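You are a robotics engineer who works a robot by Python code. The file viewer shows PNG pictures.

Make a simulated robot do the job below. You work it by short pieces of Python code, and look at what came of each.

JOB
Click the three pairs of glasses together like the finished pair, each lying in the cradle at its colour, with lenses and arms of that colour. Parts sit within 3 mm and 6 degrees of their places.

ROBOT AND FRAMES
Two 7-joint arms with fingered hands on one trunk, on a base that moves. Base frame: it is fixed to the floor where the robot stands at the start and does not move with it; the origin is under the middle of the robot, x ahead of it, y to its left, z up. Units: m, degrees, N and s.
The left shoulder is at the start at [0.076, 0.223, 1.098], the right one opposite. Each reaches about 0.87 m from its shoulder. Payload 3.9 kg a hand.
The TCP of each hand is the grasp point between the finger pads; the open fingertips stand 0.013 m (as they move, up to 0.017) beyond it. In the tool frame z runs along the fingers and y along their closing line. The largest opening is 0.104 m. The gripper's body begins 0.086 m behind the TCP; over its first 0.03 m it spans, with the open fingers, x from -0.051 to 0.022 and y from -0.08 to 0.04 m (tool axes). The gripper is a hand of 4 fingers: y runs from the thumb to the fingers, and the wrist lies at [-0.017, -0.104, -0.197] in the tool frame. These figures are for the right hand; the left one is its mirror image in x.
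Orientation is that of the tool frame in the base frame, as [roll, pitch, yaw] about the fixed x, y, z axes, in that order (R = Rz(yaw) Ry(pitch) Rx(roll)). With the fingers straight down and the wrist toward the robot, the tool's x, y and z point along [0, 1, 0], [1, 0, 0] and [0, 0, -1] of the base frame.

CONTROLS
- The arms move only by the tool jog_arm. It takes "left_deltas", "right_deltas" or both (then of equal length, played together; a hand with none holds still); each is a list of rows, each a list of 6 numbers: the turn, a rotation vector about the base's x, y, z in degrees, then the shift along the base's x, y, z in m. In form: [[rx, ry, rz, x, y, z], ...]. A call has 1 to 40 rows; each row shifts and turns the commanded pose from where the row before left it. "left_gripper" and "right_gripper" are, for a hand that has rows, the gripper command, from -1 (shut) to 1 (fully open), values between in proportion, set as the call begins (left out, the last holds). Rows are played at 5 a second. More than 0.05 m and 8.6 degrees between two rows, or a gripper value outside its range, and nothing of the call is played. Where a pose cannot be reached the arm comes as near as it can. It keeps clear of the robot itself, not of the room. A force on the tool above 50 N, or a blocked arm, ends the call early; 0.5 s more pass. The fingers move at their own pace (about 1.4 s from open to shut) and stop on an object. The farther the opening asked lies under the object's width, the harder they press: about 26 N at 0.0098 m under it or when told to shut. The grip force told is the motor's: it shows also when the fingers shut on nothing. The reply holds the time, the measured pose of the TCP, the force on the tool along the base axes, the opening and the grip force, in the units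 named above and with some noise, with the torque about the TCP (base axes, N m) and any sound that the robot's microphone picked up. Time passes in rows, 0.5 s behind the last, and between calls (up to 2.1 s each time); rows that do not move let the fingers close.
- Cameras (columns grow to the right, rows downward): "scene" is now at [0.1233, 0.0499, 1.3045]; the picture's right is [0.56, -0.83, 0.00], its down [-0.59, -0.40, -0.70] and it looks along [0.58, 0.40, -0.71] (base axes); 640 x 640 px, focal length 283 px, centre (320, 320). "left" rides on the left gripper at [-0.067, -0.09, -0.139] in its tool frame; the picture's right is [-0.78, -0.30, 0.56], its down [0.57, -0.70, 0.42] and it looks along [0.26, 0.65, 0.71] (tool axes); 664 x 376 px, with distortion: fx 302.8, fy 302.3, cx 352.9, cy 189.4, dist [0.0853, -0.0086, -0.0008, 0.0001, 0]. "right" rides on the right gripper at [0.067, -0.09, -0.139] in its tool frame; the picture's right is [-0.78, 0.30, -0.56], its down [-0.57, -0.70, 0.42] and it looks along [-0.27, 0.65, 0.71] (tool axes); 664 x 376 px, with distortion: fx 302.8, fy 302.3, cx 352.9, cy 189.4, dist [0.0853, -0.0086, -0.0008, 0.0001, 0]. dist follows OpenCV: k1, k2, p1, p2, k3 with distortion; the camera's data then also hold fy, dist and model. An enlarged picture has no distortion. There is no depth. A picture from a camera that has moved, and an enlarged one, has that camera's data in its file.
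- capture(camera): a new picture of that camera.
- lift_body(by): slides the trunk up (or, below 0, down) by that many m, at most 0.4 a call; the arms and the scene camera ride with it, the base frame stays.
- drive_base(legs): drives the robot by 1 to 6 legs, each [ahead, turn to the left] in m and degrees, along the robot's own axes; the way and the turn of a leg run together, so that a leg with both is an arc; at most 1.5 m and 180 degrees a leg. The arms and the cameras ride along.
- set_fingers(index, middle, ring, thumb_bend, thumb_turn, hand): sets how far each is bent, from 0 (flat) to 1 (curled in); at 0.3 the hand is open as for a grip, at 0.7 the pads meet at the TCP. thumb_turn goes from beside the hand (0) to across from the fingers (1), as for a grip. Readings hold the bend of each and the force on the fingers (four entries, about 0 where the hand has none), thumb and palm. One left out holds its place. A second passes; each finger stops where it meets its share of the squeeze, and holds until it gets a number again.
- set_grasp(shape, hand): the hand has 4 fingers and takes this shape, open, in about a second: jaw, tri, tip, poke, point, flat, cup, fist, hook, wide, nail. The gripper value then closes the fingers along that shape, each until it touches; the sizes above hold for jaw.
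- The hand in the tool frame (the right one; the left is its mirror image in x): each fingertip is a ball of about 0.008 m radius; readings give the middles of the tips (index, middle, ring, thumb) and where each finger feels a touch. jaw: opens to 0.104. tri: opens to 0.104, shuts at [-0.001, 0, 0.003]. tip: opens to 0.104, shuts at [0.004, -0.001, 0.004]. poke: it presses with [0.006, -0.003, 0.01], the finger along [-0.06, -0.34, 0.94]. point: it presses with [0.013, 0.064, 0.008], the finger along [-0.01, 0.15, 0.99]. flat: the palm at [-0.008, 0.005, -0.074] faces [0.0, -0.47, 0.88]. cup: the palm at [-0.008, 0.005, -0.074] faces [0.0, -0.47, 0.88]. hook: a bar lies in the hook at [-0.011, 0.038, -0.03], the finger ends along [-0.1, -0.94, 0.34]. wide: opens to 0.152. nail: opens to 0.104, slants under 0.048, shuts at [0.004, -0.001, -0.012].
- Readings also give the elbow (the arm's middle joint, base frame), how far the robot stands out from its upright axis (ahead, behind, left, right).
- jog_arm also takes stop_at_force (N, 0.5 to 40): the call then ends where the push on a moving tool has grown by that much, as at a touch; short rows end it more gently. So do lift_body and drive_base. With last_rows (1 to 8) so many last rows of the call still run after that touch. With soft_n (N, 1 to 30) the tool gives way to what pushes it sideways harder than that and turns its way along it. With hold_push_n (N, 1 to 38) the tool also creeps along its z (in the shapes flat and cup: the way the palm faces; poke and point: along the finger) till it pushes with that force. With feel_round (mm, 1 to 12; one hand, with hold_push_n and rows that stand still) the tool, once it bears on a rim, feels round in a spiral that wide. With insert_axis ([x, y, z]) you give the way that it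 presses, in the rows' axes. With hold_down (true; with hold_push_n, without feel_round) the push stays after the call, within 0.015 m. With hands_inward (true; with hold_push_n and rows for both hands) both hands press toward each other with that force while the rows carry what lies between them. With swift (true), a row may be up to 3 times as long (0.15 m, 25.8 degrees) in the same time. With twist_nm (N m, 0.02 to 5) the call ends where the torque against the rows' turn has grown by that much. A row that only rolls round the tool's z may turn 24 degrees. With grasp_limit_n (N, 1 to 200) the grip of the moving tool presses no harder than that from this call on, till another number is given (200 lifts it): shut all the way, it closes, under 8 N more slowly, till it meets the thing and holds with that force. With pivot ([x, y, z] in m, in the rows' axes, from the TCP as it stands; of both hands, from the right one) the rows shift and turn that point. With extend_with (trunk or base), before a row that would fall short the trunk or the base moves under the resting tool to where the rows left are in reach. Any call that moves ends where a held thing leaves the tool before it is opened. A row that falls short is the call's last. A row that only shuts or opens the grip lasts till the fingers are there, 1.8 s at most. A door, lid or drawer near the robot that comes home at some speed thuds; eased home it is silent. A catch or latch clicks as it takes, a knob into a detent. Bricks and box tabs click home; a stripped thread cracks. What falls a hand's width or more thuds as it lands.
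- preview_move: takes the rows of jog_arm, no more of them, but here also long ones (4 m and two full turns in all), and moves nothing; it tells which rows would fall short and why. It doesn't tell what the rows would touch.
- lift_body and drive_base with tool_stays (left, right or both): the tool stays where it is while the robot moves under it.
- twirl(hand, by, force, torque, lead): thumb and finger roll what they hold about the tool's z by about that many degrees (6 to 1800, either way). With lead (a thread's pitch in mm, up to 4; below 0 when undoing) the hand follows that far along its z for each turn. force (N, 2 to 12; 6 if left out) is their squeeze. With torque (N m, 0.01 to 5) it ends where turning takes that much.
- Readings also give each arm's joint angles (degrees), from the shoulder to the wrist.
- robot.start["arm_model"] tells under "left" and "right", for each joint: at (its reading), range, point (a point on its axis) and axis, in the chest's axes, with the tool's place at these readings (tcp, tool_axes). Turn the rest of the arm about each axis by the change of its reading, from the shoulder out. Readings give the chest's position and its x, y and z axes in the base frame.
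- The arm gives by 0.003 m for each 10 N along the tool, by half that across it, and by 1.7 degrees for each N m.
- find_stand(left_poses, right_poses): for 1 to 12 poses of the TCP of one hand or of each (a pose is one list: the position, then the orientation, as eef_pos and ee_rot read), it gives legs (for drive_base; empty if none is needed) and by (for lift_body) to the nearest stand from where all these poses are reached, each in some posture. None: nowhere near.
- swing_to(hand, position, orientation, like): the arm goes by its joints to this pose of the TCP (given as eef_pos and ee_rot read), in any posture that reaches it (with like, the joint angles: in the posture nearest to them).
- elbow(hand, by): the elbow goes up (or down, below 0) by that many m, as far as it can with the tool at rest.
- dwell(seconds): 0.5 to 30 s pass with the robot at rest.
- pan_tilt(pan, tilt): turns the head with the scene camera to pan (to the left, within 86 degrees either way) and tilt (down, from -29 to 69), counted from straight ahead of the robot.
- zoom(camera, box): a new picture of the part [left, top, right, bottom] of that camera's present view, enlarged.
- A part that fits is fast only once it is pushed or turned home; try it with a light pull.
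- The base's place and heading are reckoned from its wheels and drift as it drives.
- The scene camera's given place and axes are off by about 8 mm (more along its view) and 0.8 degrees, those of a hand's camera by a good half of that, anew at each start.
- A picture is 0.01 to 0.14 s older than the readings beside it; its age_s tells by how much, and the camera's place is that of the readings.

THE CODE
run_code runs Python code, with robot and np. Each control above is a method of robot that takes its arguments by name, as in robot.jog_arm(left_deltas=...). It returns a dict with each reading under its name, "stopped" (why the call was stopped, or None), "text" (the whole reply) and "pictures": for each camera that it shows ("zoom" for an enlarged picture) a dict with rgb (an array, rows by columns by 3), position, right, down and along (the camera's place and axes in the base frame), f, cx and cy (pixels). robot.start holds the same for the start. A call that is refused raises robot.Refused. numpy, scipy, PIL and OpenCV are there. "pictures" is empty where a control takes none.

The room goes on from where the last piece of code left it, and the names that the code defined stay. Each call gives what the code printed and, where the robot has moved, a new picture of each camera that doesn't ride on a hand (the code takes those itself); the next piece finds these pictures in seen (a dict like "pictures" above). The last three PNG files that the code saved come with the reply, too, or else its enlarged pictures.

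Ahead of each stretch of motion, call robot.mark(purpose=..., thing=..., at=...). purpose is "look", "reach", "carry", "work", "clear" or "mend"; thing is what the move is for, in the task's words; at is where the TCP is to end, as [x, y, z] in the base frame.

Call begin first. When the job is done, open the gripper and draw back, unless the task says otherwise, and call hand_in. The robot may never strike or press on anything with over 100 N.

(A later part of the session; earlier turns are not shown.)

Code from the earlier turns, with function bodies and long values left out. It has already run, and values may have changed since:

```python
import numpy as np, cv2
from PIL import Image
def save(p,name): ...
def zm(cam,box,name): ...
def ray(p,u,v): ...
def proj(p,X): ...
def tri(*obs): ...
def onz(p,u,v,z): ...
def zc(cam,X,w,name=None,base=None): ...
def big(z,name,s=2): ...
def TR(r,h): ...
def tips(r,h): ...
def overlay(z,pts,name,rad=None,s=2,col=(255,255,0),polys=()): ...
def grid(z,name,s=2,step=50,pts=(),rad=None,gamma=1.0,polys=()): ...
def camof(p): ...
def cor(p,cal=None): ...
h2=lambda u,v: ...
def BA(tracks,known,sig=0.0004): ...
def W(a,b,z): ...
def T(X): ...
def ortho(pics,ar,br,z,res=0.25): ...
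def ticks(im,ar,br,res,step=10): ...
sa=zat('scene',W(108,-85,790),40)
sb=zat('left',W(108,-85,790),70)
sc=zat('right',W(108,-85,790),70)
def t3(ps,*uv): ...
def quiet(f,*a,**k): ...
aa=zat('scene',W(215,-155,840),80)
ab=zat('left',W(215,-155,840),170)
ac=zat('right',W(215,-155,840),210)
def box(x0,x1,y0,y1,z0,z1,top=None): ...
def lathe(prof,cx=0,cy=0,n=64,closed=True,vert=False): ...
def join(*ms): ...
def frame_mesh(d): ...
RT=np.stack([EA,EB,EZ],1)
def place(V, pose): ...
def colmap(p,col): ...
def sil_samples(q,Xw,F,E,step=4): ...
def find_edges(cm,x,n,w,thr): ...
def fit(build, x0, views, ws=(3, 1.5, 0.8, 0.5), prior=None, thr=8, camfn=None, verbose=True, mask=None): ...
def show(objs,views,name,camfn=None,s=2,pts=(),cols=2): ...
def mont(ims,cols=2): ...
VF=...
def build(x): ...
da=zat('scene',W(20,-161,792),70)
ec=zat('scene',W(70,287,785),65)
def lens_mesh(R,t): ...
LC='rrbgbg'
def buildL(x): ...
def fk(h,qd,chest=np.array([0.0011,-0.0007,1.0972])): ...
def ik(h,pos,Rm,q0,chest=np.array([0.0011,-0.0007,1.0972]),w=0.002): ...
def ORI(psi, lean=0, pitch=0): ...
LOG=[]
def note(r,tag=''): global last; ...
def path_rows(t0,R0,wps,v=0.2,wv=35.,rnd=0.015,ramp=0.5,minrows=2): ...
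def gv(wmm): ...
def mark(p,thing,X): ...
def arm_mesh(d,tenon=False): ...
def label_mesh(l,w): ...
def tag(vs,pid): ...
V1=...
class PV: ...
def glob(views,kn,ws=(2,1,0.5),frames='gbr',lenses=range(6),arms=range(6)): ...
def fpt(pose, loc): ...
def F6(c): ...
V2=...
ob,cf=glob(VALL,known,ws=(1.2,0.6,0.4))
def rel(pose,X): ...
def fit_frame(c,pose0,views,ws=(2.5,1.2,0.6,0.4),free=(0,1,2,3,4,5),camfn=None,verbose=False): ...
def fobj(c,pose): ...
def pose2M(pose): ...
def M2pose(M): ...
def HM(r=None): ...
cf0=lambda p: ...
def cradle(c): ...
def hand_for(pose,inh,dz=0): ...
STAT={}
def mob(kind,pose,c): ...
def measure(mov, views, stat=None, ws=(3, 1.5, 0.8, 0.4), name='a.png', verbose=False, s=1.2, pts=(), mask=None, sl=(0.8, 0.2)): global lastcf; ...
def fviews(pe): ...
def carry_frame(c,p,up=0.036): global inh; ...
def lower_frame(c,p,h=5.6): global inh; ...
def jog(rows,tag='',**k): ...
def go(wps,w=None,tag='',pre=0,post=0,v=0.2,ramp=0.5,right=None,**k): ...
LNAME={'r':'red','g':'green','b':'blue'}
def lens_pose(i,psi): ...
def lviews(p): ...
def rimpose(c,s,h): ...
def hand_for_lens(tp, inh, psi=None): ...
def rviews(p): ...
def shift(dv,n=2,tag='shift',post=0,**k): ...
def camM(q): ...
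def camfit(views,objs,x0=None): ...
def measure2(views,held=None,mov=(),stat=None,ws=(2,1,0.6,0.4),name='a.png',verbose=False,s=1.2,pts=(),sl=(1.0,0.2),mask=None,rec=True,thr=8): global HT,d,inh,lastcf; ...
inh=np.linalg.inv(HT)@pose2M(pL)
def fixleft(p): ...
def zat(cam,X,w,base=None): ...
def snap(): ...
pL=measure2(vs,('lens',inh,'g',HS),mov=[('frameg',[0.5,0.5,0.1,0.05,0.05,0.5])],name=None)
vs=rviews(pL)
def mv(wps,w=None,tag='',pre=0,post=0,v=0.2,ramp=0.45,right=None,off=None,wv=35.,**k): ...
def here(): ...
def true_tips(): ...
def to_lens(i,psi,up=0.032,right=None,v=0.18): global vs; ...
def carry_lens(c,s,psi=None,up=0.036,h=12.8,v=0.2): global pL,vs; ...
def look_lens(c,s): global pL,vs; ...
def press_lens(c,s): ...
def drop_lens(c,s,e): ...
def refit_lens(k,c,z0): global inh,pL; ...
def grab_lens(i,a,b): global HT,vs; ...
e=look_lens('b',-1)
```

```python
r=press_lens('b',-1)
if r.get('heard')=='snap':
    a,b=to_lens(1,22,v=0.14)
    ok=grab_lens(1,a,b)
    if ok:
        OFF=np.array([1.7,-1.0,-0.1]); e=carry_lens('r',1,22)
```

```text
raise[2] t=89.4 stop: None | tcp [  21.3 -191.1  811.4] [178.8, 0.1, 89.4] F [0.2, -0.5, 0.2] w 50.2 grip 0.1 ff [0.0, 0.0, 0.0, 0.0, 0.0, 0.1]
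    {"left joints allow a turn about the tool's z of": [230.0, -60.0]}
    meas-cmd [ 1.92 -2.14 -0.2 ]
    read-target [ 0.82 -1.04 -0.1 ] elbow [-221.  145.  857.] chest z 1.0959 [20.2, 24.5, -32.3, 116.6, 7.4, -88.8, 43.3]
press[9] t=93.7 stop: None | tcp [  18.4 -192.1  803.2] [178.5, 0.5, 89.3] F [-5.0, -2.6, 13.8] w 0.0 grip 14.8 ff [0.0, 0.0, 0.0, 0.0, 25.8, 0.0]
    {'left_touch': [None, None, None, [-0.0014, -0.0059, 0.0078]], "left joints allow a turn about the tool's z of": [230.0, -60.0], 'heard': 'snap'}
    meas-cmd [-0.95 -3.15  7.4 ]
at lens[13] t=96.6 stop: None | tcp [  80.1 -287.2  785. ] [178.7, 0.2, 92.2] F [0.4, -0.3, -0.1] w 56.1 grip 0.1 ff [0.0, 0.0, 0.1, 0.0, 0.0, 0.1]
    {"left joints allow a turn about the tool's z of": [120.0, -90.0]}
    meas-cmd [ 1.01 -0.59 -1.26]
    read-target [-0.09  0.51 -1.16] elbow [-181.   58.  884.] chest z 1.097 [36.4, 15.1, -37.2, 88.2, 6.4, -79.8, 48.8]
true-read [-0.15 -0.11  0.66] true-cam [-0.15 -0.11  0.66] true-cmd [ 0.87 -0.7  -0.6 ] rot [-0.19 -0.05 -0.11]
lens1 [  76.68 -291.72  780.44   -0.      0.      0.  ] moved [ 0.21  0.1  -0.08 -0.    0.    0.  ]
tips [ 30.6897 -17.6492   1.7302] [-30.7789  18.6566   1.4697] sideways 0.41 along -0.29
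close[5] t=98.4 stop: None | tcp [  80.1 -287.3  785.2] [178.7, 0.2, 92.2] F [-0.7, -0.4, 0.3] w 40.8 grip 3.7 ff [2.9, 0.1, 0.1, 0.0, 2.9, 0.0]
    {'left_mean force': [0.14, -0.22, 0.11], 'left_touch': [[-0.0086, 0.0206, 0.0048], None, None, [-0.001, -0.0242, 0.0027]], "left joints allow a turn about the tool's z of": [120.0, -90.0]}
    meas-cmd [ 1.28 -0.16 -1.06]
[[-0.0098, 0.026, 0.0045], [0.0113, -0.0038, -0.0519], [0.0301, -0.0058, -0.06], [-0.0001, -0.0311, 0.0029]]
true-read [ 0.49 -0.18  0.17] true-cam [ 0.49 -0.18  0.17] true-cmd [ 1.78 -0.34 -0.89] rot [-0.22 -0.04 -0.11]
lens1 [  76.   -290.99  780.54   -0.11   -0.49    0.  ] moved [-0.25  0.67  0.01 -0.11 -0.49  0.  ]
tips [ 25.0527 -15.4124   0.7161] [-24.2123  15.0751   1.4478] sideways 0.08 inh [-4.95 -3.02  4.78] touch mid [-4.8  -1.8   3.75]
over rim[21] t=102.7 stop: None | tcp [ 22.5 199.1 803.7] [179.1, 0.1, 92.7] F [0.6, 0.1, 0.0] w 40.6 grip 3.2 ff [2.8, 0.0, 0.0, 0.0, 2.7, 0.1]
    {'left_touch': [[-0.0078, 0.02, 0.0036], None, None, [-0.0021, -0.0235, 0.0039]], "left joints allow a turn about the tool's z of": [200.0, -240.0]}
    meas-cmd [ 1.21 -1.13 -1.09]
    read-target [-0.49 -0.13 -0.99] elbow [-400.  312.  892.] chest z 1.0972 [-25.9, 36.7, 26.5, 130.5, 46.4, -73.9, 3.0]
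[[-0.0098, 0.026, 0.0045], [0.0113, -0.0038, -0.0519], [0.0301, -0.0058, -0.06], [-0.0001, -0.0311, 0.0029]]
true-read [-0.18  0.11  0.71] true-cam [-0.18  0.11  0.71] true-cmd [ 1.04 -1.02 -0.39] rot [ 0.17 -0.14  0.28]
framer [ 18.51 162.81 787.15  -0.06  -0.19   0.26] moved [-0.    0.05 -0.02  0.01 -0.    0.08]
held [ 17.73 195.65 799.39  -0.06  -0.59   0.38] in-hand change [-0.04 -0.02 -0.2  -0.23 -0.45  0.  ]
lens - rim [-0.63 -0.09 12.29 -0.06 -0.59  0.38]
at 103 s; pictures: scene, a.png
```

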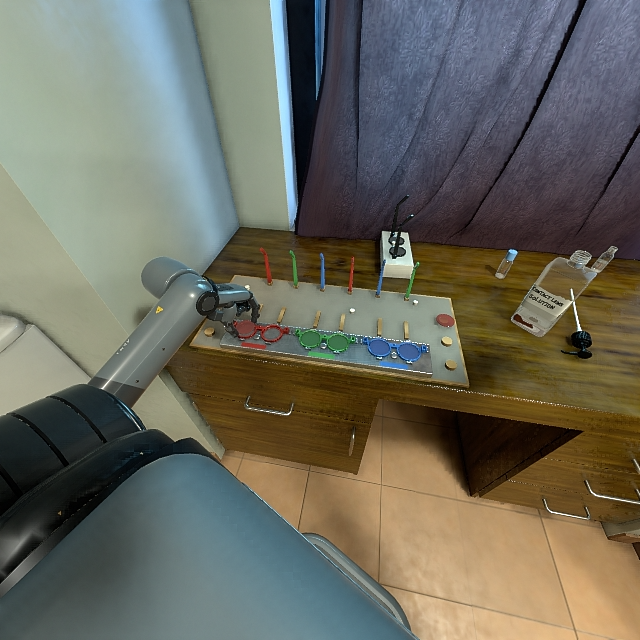

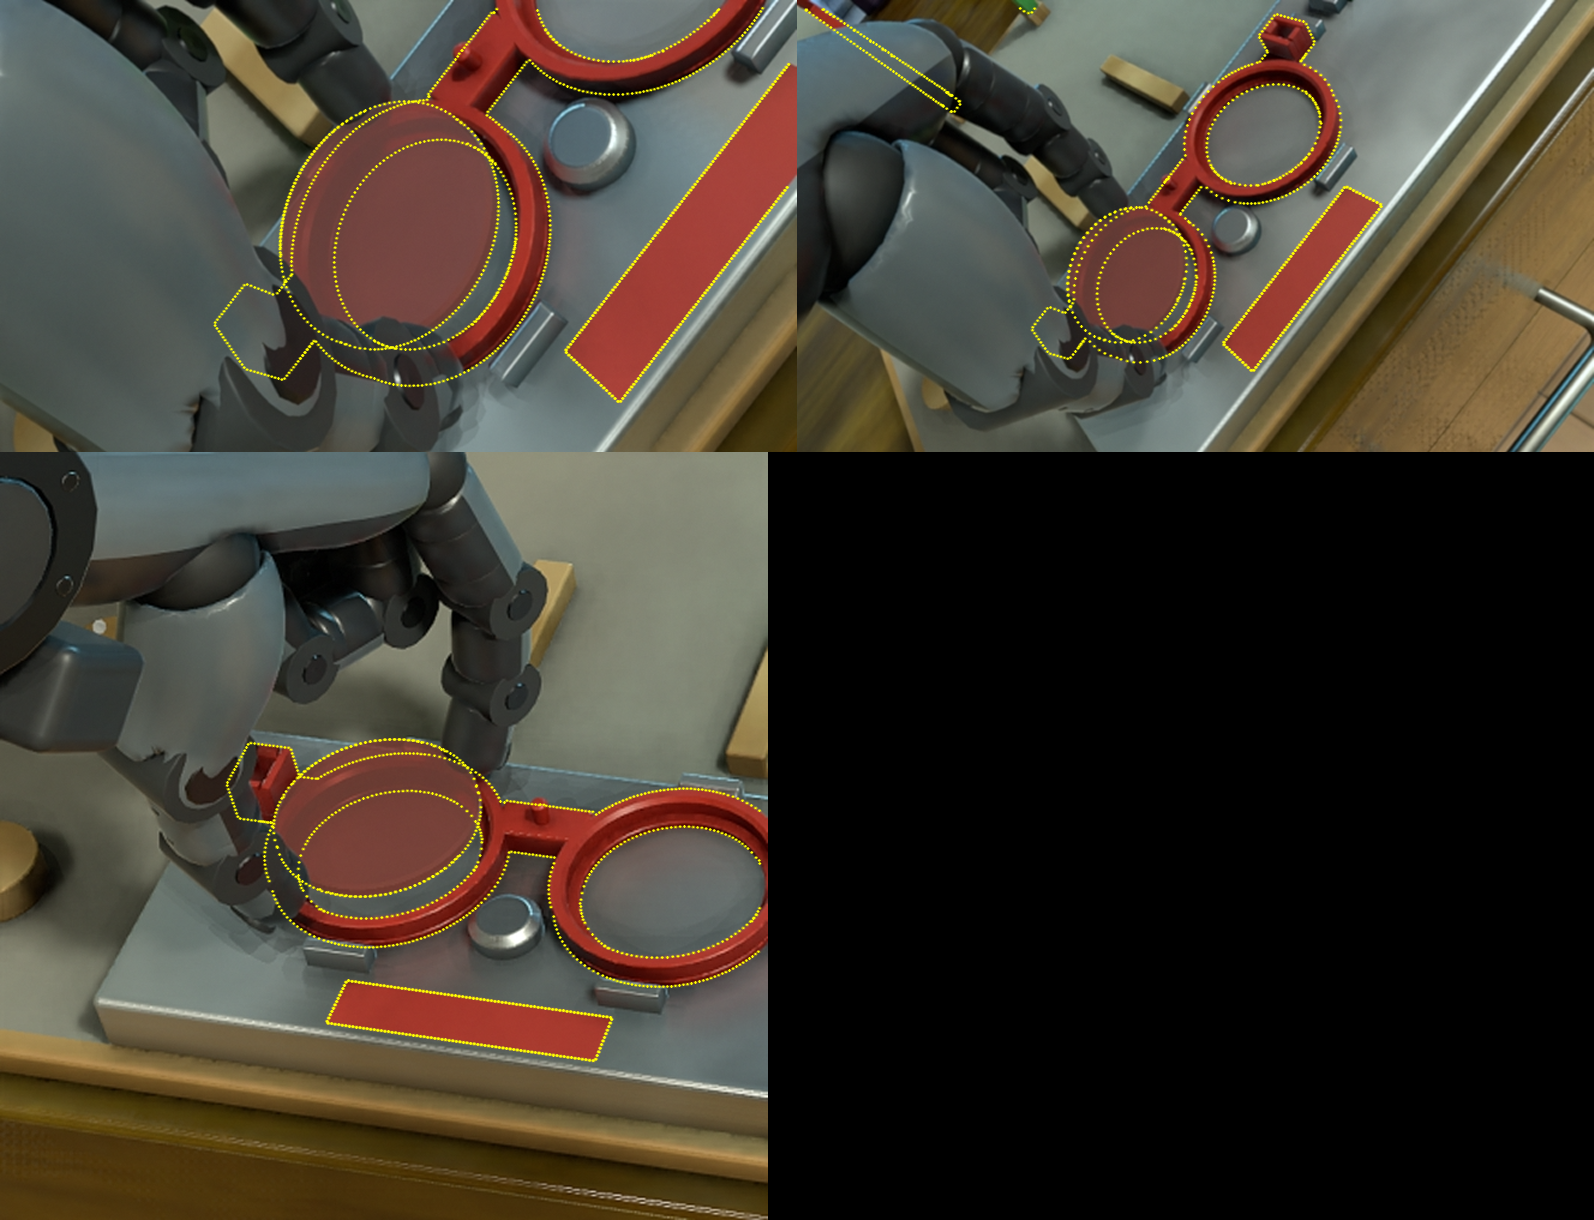

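```python
drop_lens('r',1,e-[0,0,0.4,0,0,0])
```

```text
release[3] t=104.3 stop: None | tcp [ 22.6 199.3 804.5] [179.1, 0.1, 92.7] F [-1.0, -0.9, 0.5] w 49.6 grip 0.1 ff [0.0, 0.0, 0.0, 0.1, 0.1, 0.0]
    {'left_mean force': [0.23, 0.16, -0.13], "left joints allow a turn about the tool's z of": [200.0, -240.0]}
    meas-cmd [ 0.84 -0.93  0.29]
at 104 s; pictures: scene, a.png
```

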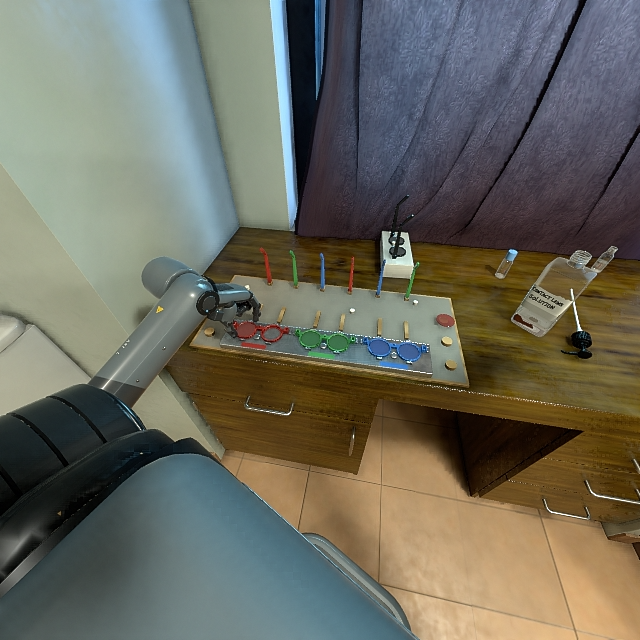

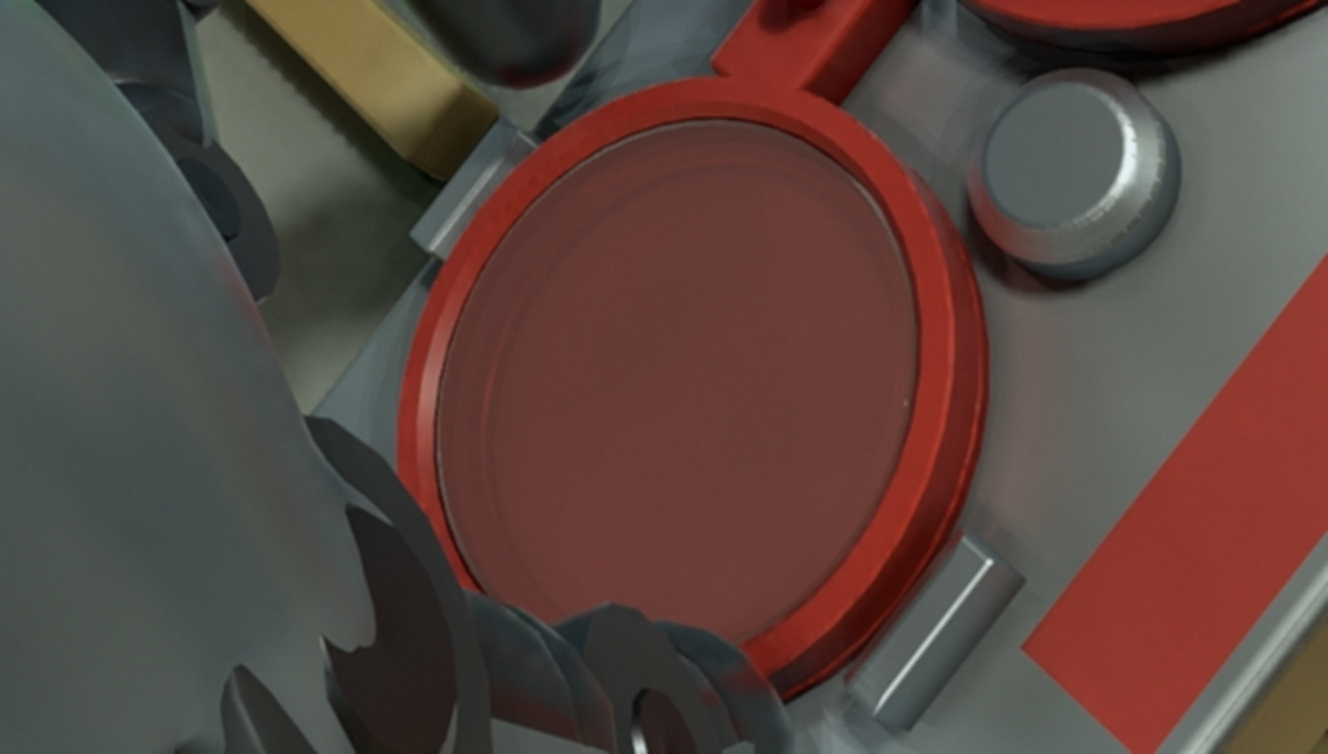

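```python
r=press_lens('r',1)
hg=[zat('scene',TR(last,'left')[0]+[0,0,0.04],70),zat('left',TR(last,'left')[0]+[0,0,0.02],380)]; hgs=dict(last); big(hg[0],'b.png',1.6)
def to_lens(i,psi,up=0.032,v=0.18,via=()):
    Xg,Rg=lens_pose(i,psi); t=TR(last,'left')[0]; mark('reach',LNAME[LC[i]]+' lens',Xg)
    r=mv([(t+[0,0,up],None,0.1)]+[(x,Rg) for x in via]+[(Xg+[0,0,0.045],Rg),(Xg+[0,0,0.012],Rg,0.09),(Xg+[0,0,0.0005],Rg,0.035)],w=55,tag='at lens',v=v,post=1,grasp_limit_n=200)
    snap(); global vs; p=STAT['lens%d'%i][1]; vs=lviews(p)
    measure2(vs,mov=[('lens%d'%i,[1,1,0.3,0.01,0.01,0.01])],pts=tips(r,'left')[[0,3]]); p=STAT['lens%d'%i][1]
    a,b=[rel(p,true_tips()[k]) for k in (0,3)]; u=(a-b)/np.linalg.norm(a-b); m=(a+b)/2
    print('tips',a,b,'sideways %.2f'%(m[0]*-u[1]+m[1]*u[0]),'along %.2f'%(m@u)); return a,b
def carry_lens(c,s,psi=None,up=0.036,h=12.8,v=0.2,via=()):
    global vs,pL
    X,Rm=hand_for_lens(rimpose(c,s,h),inh,psi); t=HT[:3,3]; mark('carry',LNAME[c]+' lens',X)
    r=mv([(t+[0,0,up],None,0.09)]+[(x,Rm) for x in via]+[(X+[0,0,0.022],Rm),(X+[0,0,0.008],Rm,0.06),(X,Rm,0.025)],tag='over rim',v=v,post=1)
    print(r['left_fingertips']); return look_lens(c,s)
if r.get('heard')=='snap':
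    OFF=np.array([1.1,-0.8,-0.4]); a,b=to_lens(0,15,v=0.2,via=[W(95,-230,835)])
    ok=grab_lens(0,a,b)
    if ok:
        OFF=np.array([1.2,-1.0,-0.2]); e=carry_lens('r',-1,18,via=[W(95,-230,828)])
```

```text
raise[2] t=105.0 stop: None | tcp [ 18.7 198.1 810.7] [179.0, 0.0, 92.7] F [-0.1, 0.3, -0.7] w 49.6 grip 0.1 ff [0.0, 0.0, 0.0, 0.0, 0.0, 0.0]
    {"left joints allow a turn about the tool's z of": [200.0, -240.0]}
    meas-cmd [ 0.29 -2.04 -0.9 ]
    read-target [-1.41 -1.04 -0.8 ] elbow [-402.  314.  888.] chest z 1.0972 [-26.1, 36.8, 27.2, 131.4, 46.8, -74.6, 3.4]
press[9] t=108.9 stop: None | tcp [ 18.8 197.8 802.8] [178.7, -0.1, 92.6] F [-2.6, 0.0, 14.7] w 0.0 grip 14.7 ff [0.1, 0.0, 0.0, 0.0, 21.4, 0.1]
    {'left_touch': [None, None, None, [-0.0012, -0.0054, 0.0089]], "left joints allow a turn about the tool's z of": [200.0, -240.0], 'heard': 'snap'}
    meas-cmd [ 0.39 -2.3   7.  ]
at lens[22] t=113.8 stop: None | tcp [ 149.3 -286.2  785.9] [178.9, 0.0, 99.7] F [-0.6, 0.3, 0.0] w 56.7 grip 0.0 ff [0.0, 0.0, 0.0, 0.0, 0.0, 0.0]
    {"left joints allow a turn about the tool's z of": [90.0, -60.0]}
    meas-cmd [ 1.56  0.02 -0.66]
    read-target [ 0.46  0.82 -0.26] elbow [-154.   35.  916.] chest z 1.0975 [45.8, 14.4, -36.3, 71.5, 9.0, -75.1, 52.5]
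true-read [-0.26 -0.43 -0.2 ] true-cam [-0.26 -0.43 -0.2 ] true-cmd [ 1.3  -0.41 -0.86] rot [0.03 0.1  0.38]
lens0 [ 145.87 -291.13  780.54   -0.      0.     -0.  ] moved [ 0.28  0.39  0.02 -0.    0.   -0.  ]
tips [ 34.7128 -13.7381   1.4426] [-32.2446  14.1667   2.4637] sideways 0.67 along 1.03
close[5] t=115.8 stop: None | tcp [ 148.2 -288.   784.9] [178.9, 0.0, 99.7] F [0.2, -0.2, 0.5] w 39.9 grip 3.4 ff [3.3, 0.0, 0.1, 0.0, 3.3, 0.0]
    {'left_mean force': [-0.16, -0.09, -0.02], 'left_touch': [[-0.008, 0.0201, 0.0041], None, None, [0.0, -0.0234, 0.003]], "left joints allow a turn about the tool's z of": [90.0, -60.0]}
    meas-cmd [ 0.85 -1.   -1.31]
[[-0.0095, 0.0258, 0.0042], [0.0118, -0.0027, -0.0518], [0.0306, -0.0057, -0.0587], [0.0, -0.0297, 0.0031]]
true-read [0.55 0.2  0.3 ] true-cam [0.55 0.2  0.3 ] true-cmd [ 1.41 -0.81 -1.01] rot [0.07 0.09 0.39]
lens0 [ 144.93 -291.14  780.63   -0.14   -0.36    0.  ] moved [-1.19 -0.26 -0.   -0.14 -0.36  0.  ]
tips [ 26.4812 -12.3872   0.6576] [-24.839   10.8027   1.0746] sideways -0.38 inh [-4.19 -2.96  4.5 ] touch mid [-4.   -1.65  3.55]
over rim[20] t=119.9 stop: None | tcp [ 22.5 133.8 804.3] [179.3, -0.4, 96.5] F [1.2, 0.2, -0.3] w 40.4 grip 3.6 ff [3.5, 0.0, 0.1, 0.0, 3.5, 0.0]
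    {'left_touch': [[-0.0078, 0.0193, 0.0039], None, None, [-0.0014, -0.0241, 0.003]], "left joints allow a turn about the tool's z of": [220.0, -110.0]}
    meas-cmd [ 1.04 -0.19 -0.35]
    read-target [-0.16  0.81 -0.15] elbow [-381.  311.  891.] chest z 1.0973 [-22.5, 39.5, 14.1, 134.4, 33.7, -74.6, 19.2]
[[-0.0095, 0.0258, 0.0042], [0.0112, -0.0023, -0.0537], [0.0306, -0.0057, -0.0587], [-0.0009, -0.03, 0.0037]]
true-read [ 0.75 -0.26  0.24] true-cam [ 0.75 -0.26  0.24] true-cmd [ 1.79 -0.45 -0.11] rot [ 0.25 -0.14  0.1 ]
framer [ 18.25 162.76 787.15  -0.07  -0.19   0.54] moved [-0.26 -0.05 -0.   -0.   -0.    0.28]
held [ 19.36 130.07 799.81   0.14  -0.05  -3.29] in-hand change [ 0.11 -0.37 -0.15 -0.12  0.08 -0.  ]
lens - rim [ 0.8   0.24 12.71  0.14 -0.05 -3.29]
at 120 s; pictures: scene, b.png, a.png
```

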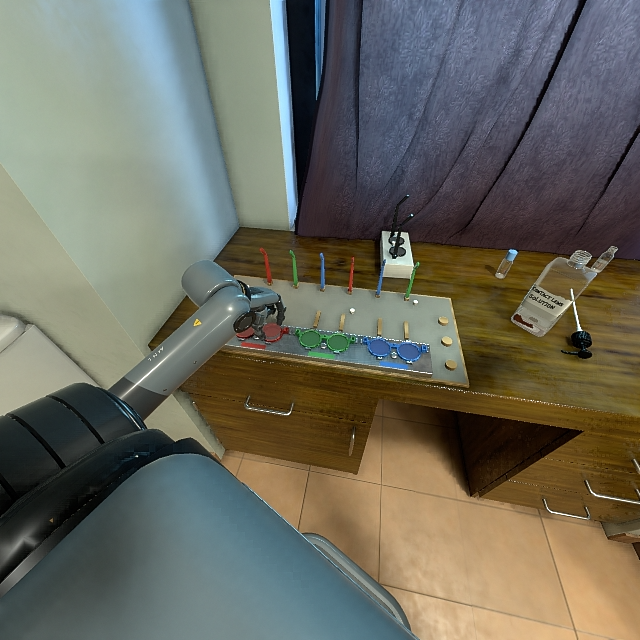

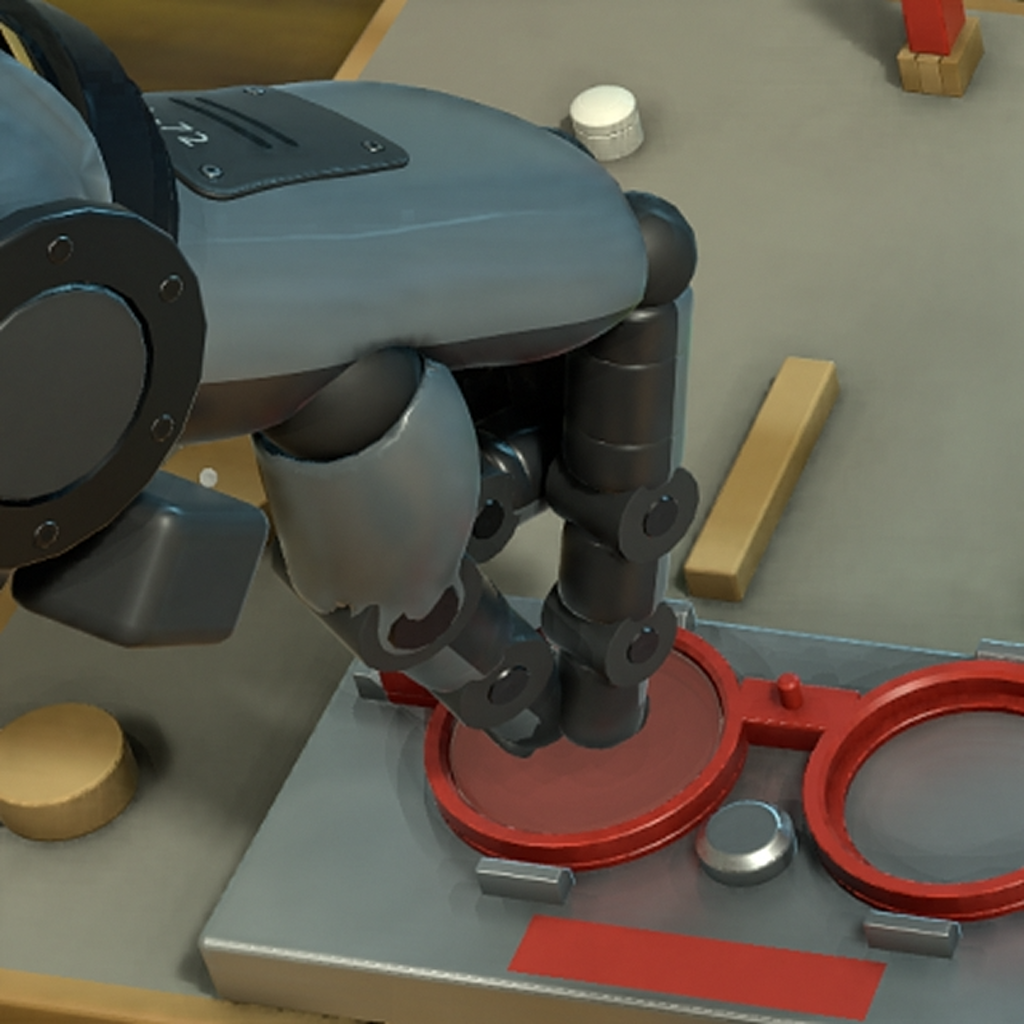

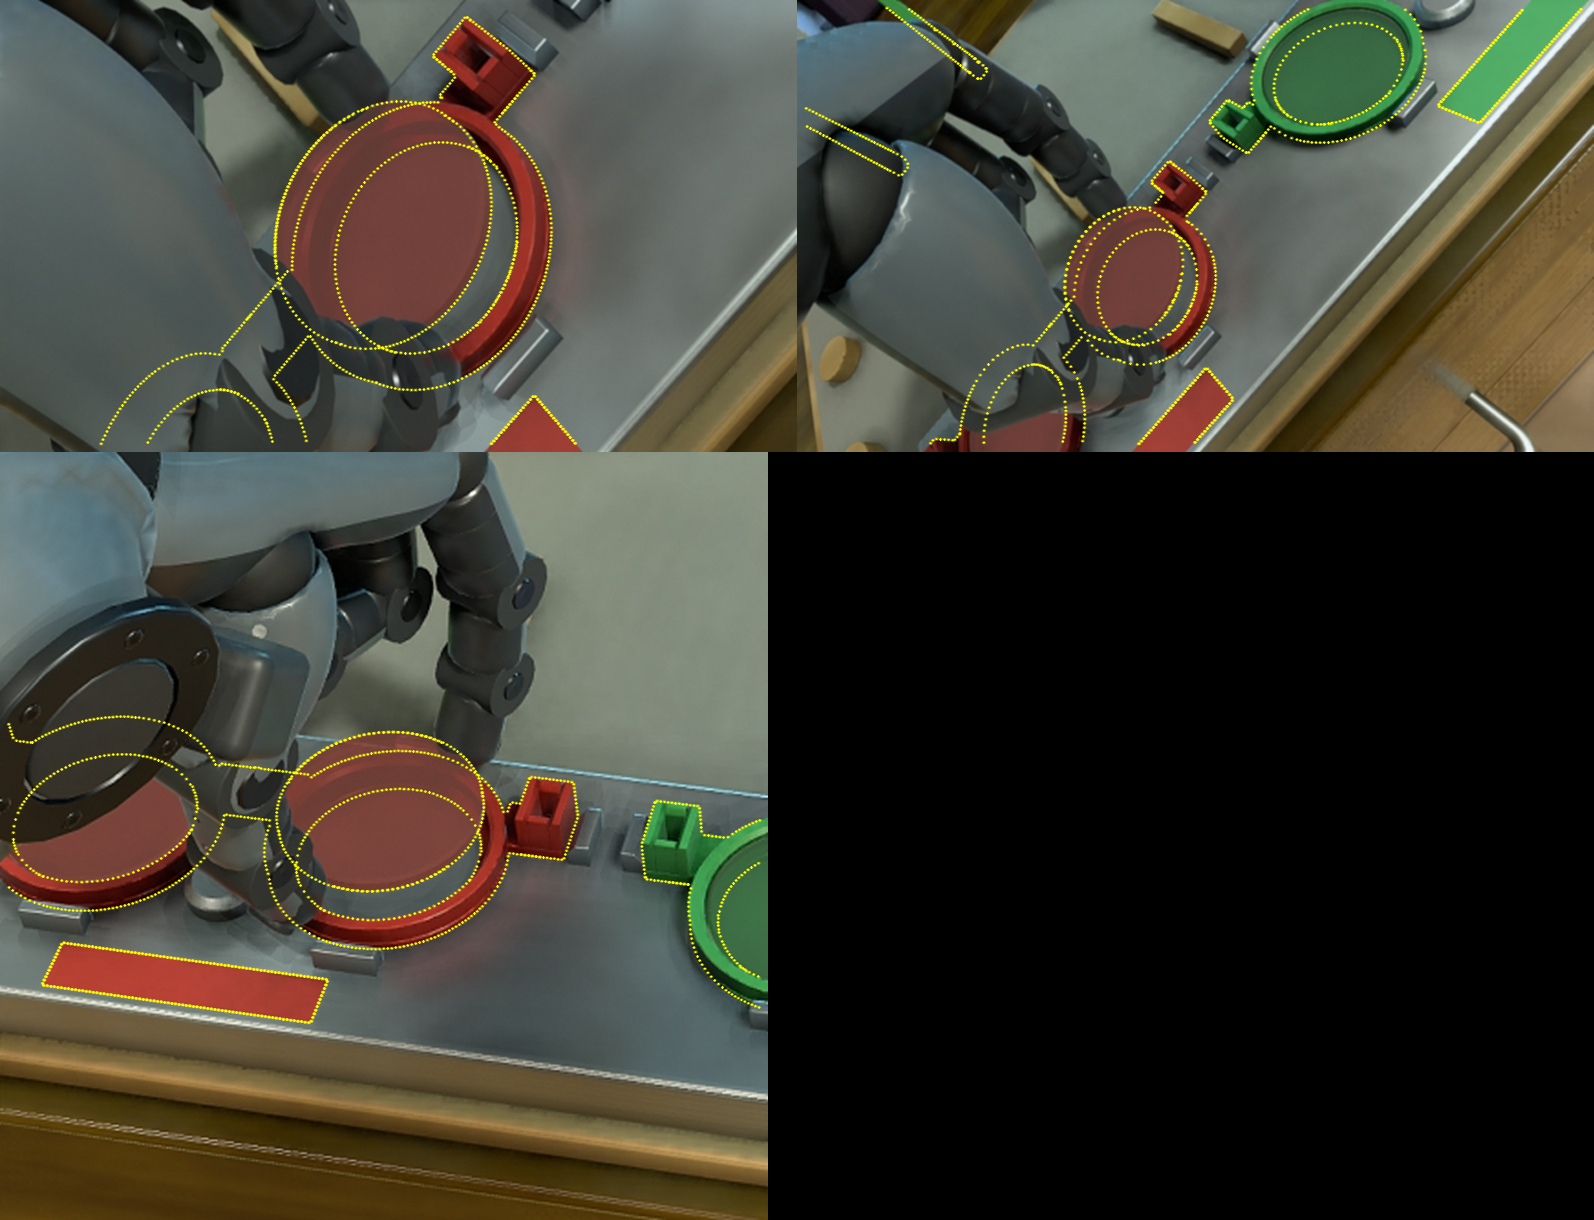

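```python
drop_lens('r',-1,e-[0,0,0.5,0,0,0])
```

```text
release[3] t=121.0 stop: None | tcp [ 21.9 133.7 802.6] [179.3, -0.4, 96.5] F [0.5, -0.2, -0.3] w 48.8 grip 0.1 ff [0.0, 0.1, 0.0, 0.1, 0.1, 0.0]
    {'left_mean force': [0.08, 0.61, -0.13], "left joints allow a turn about the tool's z of": [220.0, -110.0]}
    meas-cmd [ 1.   -0.02 -1.13]
at 121 s; pictures: scene, a.png
```

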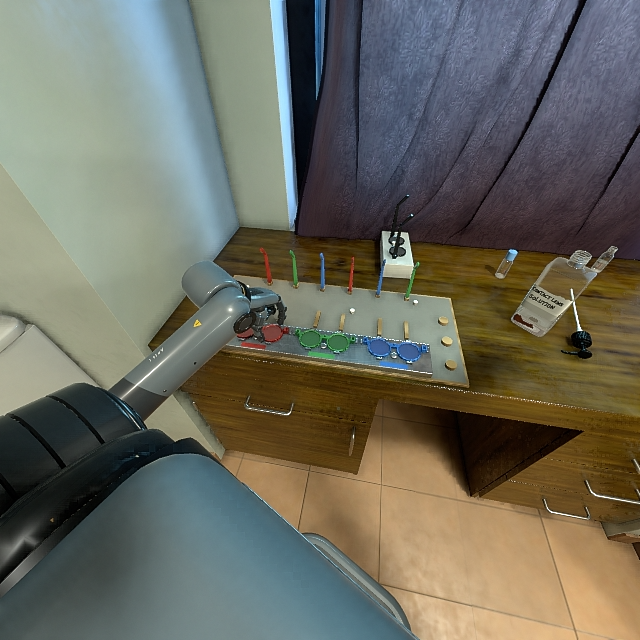

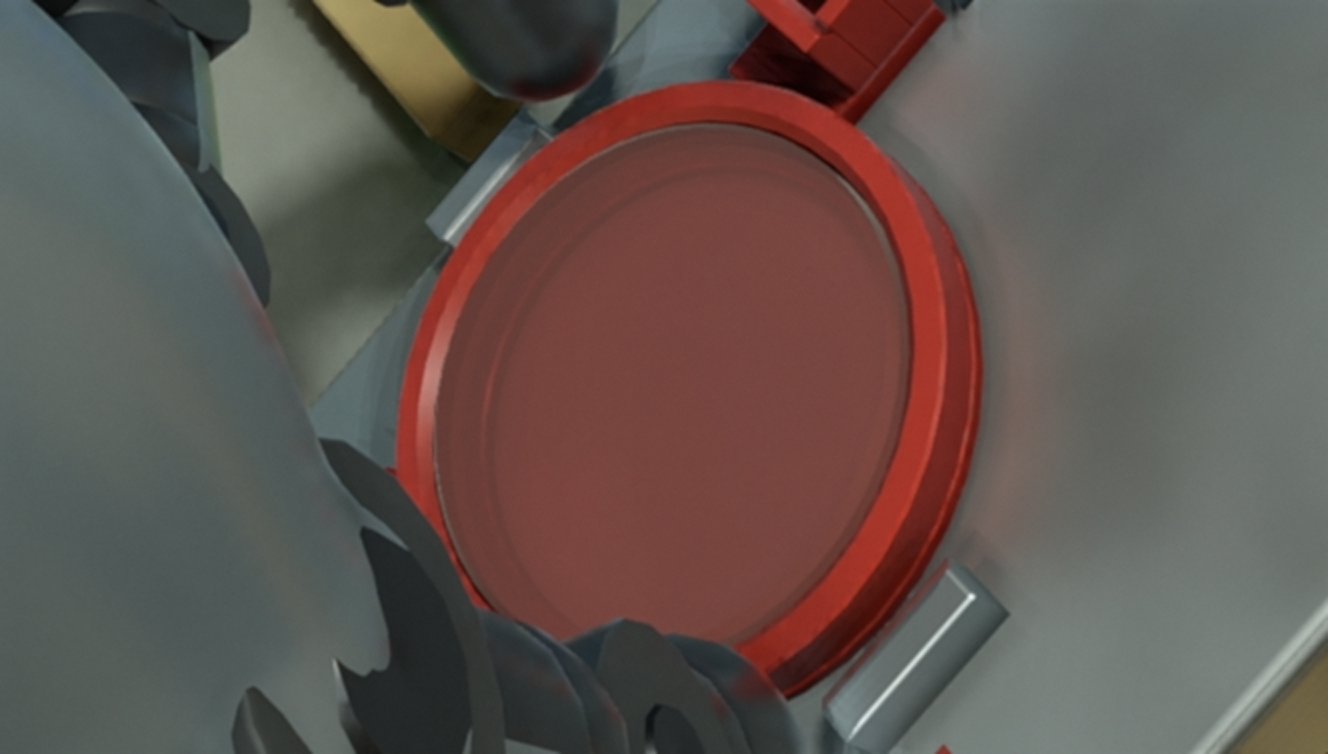

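```python
r=press_lens('r',-1)
print([ (t_,l_.get('heard')) for t_,l_ in LOG if l_.get('heard')])
cv_=[zat('scene',W(147,-54,776),18),zat('scene',W(210,-222,776),18),zat('left',W(147,-54,776),60),zat('scene',fpt(STAT['frameg'][1],[11,0,8]),18)]
Image.fromarray(mont([cv_[0]['rgb'],cv_[1]['rgb'],cv_[2]['rgb'],cv_[3]['rgb']])).save('b.png')
big(V1[1],'c.png')
```

```text
raise[2] t=121.7 stop: None | tcp [ 20.5 133.2 811.3] [179.3, -0.4, 96.6] F [0.1, -0.7, -0.2] w 50.0 grip 0.0 ff [0.0, 0.0, 0.1, 0.1, 0.1, 0.0]
    {"left joints allow a turn about the tool's z of": [220.0, -70.0]}
    meas-cmd [ 1.68 -1.07 -0.4 ]
    read-target [ 0.48 -0.07 -0.2 ] elbow [-381.  313.  891.] chest z 1.0973 [-22.7, 39.7, 14.7, 135.4, 34.1, -75.5, 19.5]
press[9] t=125.6 stop: None | tcp [ 17.4 131.5 803. ] [179.1, -0.4, 96.5] F [-4.6, -2.6, 15.1] w 0.1 grip 15.0 ff [0.1, 0.1, 0.0, 0.0, 24.9, 0.0]
    {'left_touch': [None, None, None, [-0.0011, -0.006, 0.0085]], "left joints allow a turn about the tool's z of": [220.0, -110.0], 'heard': 'snap'}
    meas-cmd [-1.38 -2.76  7.1 ]
[('press[14]', 'snap'), ('press[9]', 'snap'), ('press[9]', 'snap'), ('press[9]', 'snap'), ('press[9]', 'snap'), ('press[9]', 'snap')]
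at 126 s; pictures: scene, a.png, b.png, c.png
```

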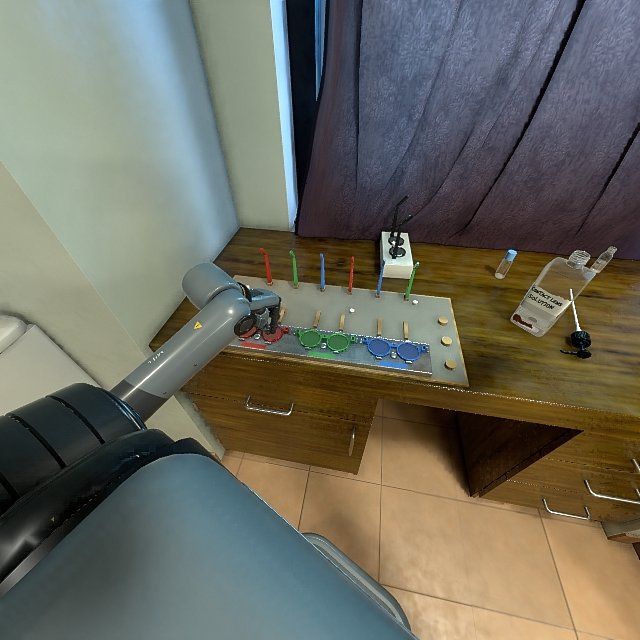

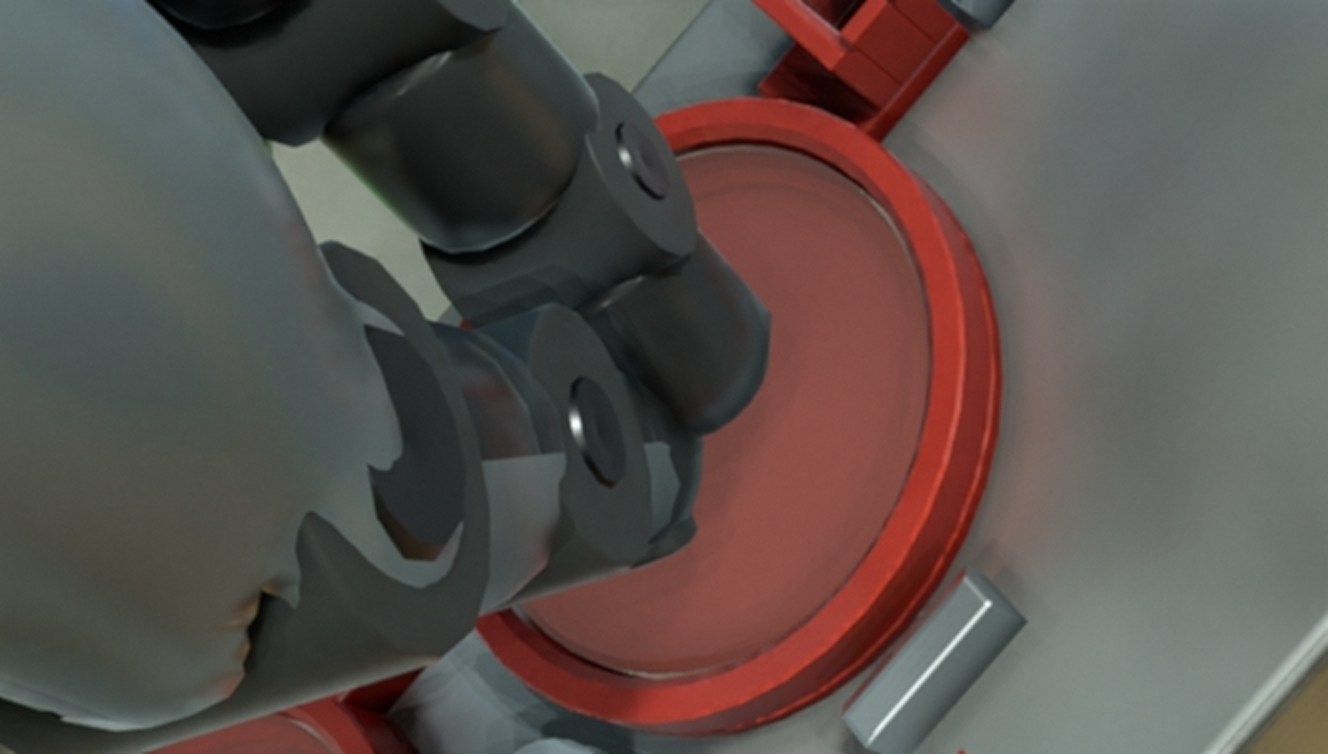

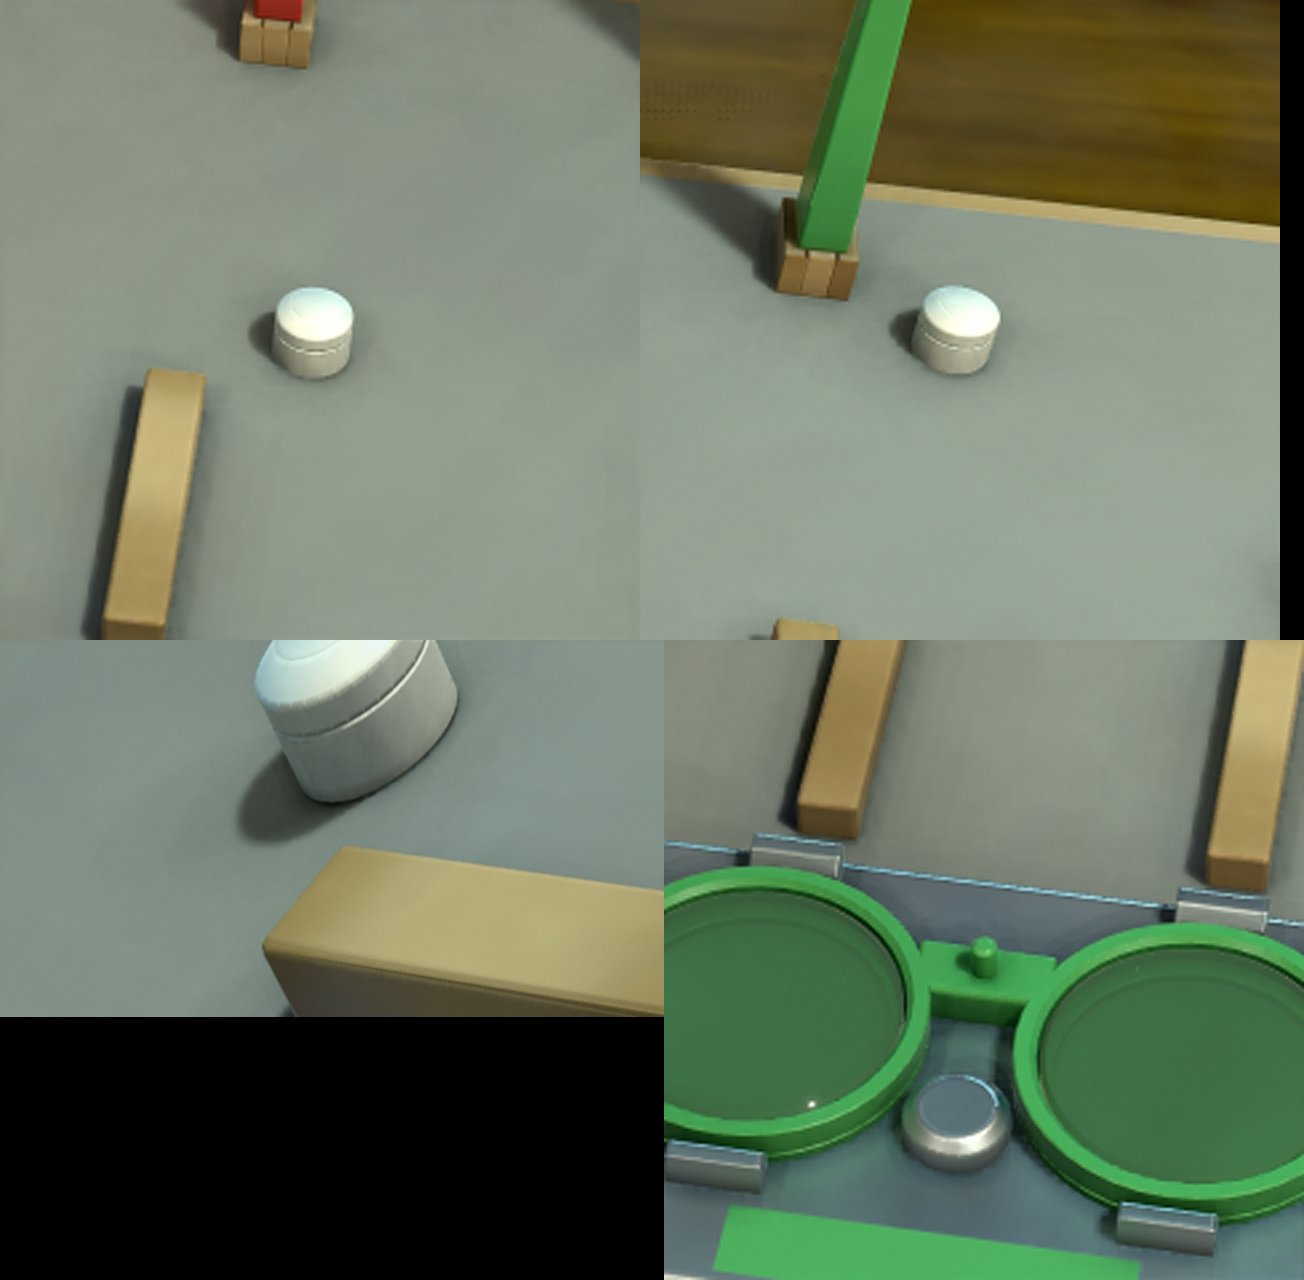

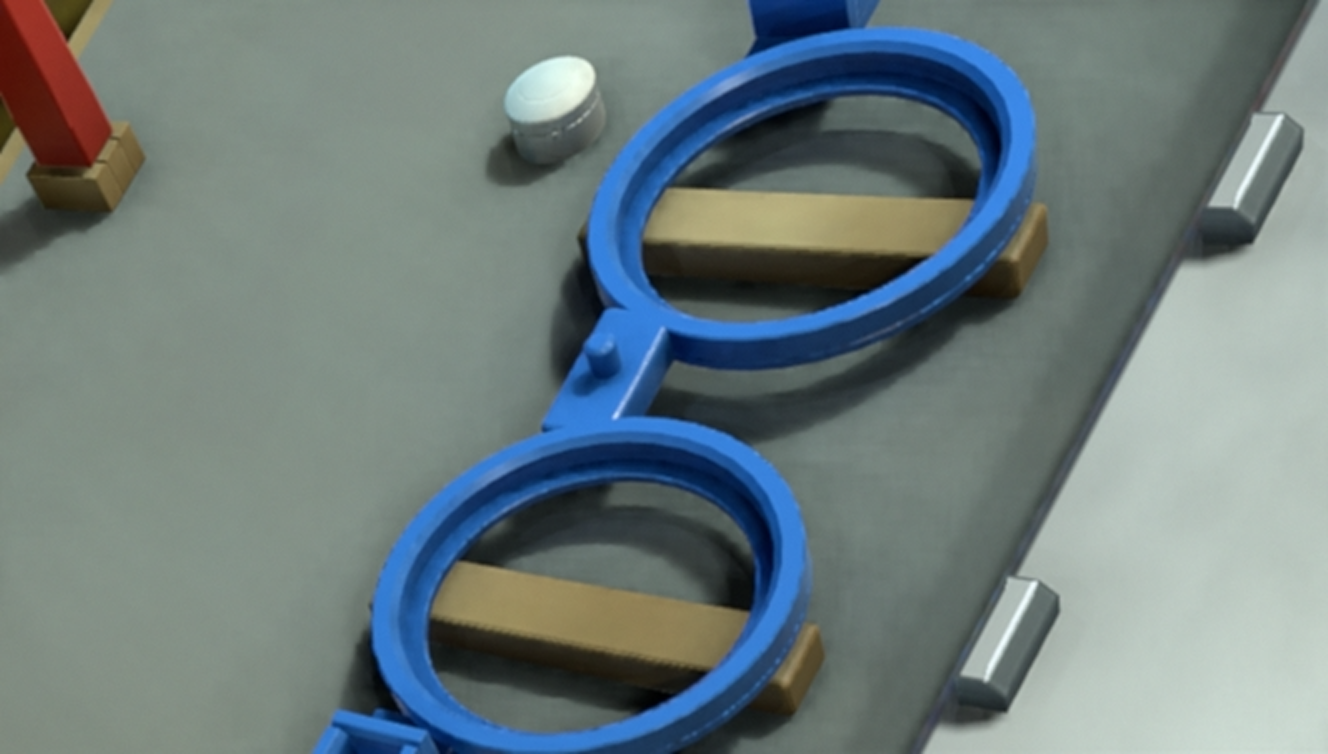

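```python
def cap_mesh(R,h1,h2,full=False):
    prof=[(R,h1),(R*0.85,h1+(h2-h1)*0.45),(R*0.55,h1+(h2-h1)*0.85),(R*0.2,h2)]
    return join(lathe(([(R,0)] if full else [])+prof,n=48,closed=False))
ZT=771.0
for p in (sa,sb,sc,aa,ab,ac,ec): p['cam']=camof(p); p['pid']=0
cviews=[sa,VF[0],VF[4],V1[1],aa,ab,ac,ec,VF[1]]
def bc_(x):
    V,F,E=cap_mesh(x[0],x[1],x[2]); return [(place(V,[x[3+2*i],x[4+2*i],ZT,0,0,0]),F,E,'w') for i in range(3)]
c1=T(onz(cor(ec),*h2(1172,117),0.781)); print(c1)
xc=fit(bc_,[6.5,9,10.5,c1[0],c1[1],145,-54,209,-222],cviews,ws=(2.5,1.2,0.6,0.4),camfn=lambda x,p:cf(p),thr=12); print(xc)
def crop(p,X,w,out=400,cfn=None,objs=(),polys=(),gamma=1.0):
    q=(cfn or cor)(p); u,v=proj(q,X)[0]; ppm=q['f']/((X-q['position'])@q['along'])/1000; s=out/(w*ppm)
    M=np.array([[s,0,out/2-s*u],[0,s,out/2-s*v]]); im=cv2.warpAffine(p['rgb'],M,(out,out),flags=cv2.INTER_CUBIC)
    if gamma!=1: im=(255*(im/255.)**gamma).astype(np.uint8)
    q2=dict(q); q2['rgb']=im; q2['f']=q['f']*s; q2['cx']=q['cx']*s+M[0,2]; q2['cy']=q['cy']*s+M[1,2]; q2['_raw']=im.copy()
    for Xw,F,E,c in objs:
        I,Tt,x,n=sil_samples(q2,Xw,F,E,7)
        for a_,b_ in x: cv2.circle(im,(int(round(a_*8)),int(round(b_*8))),7,(255,255,0),-1,cv2.LINE_AA,3)
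    for P_ in polys: cv2.polylines(im,[np.round(proj(q2,P_)*16).astype(np.int32)],False,(255,255,0),1,cv2.LINE_AA,4)
    return q2
Vc,Fc,Ec=cap_mesh(*xc[:3],True); co=[(place(Vc,[xc[3+2*i],xc[4+2*i],ZT,0,0,0]),Fc,Ec,'w') for i in range(3)]
Vp,Fp,Ep=join(lathe([(1.8,6),(1.8,10),(1.1,11)],11,0,32,False))
ims=[crop(p,W(xc[3+2*i],xc[4+2*i],776),24,cfn=cf,objs=[co[i]])['rgb'] for p,i in [(sa,1),(VF[4],1),(V1[1],1),(ac,2)]]
for p,c in [(VF[3],'b'),(V1[1],'b'),(V1[0],'g'),(VF[8],'r'),(VF[9],'r'),(VF[0],'b'),(da,'r'),(V2[0],'g')]:
    ims.append(crop(p,fpt(F6(c),[11,0,8]),16,cfn=cf,objs=[(place(Vp,F6(c)),Fp,Ep,c)])['rgb'])
Image.fromarray(mont(ims,4)).save('a.png')
```

```text
[189.9638 259.5575 781.    ]
  view 0 scene obj 1 n 32/57 med|r| 0.04 mean 0.00
  view 1 scene obj 1 n 59/63 med|r| 0.04 mean 0.01
  view 2 left obj 1 n 36/48 med|r| 0.04 mean -0.03
  view 3 left obj 1 n 53/61 med|r| 0.04 mean 0.01
  view 4 scene obj 2 n 54/60 med|r| 0.05 mean 0.01
  view 5 left obj 2 n 47/62 med|r| 0.08 mean -0.04
  view 6 right obj 2 n 53/60 med|r| 0.05 mean -0.04
  view 7 scene obj 0 n 51/58 med|r| 0.05 mean 0.05
  view 8 scene obj 1 n 55/60 med|r| 0.04 mean 0.00
  view 8 scene obj 2 n 54/65 med|r| 0.05 mean 0.00
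[   6.4656    8.3811   10.6394  191.5233  260.6146  144.8515  -52.954   208.4315 -221.3332]
at 126 s; pictures: a.png
```

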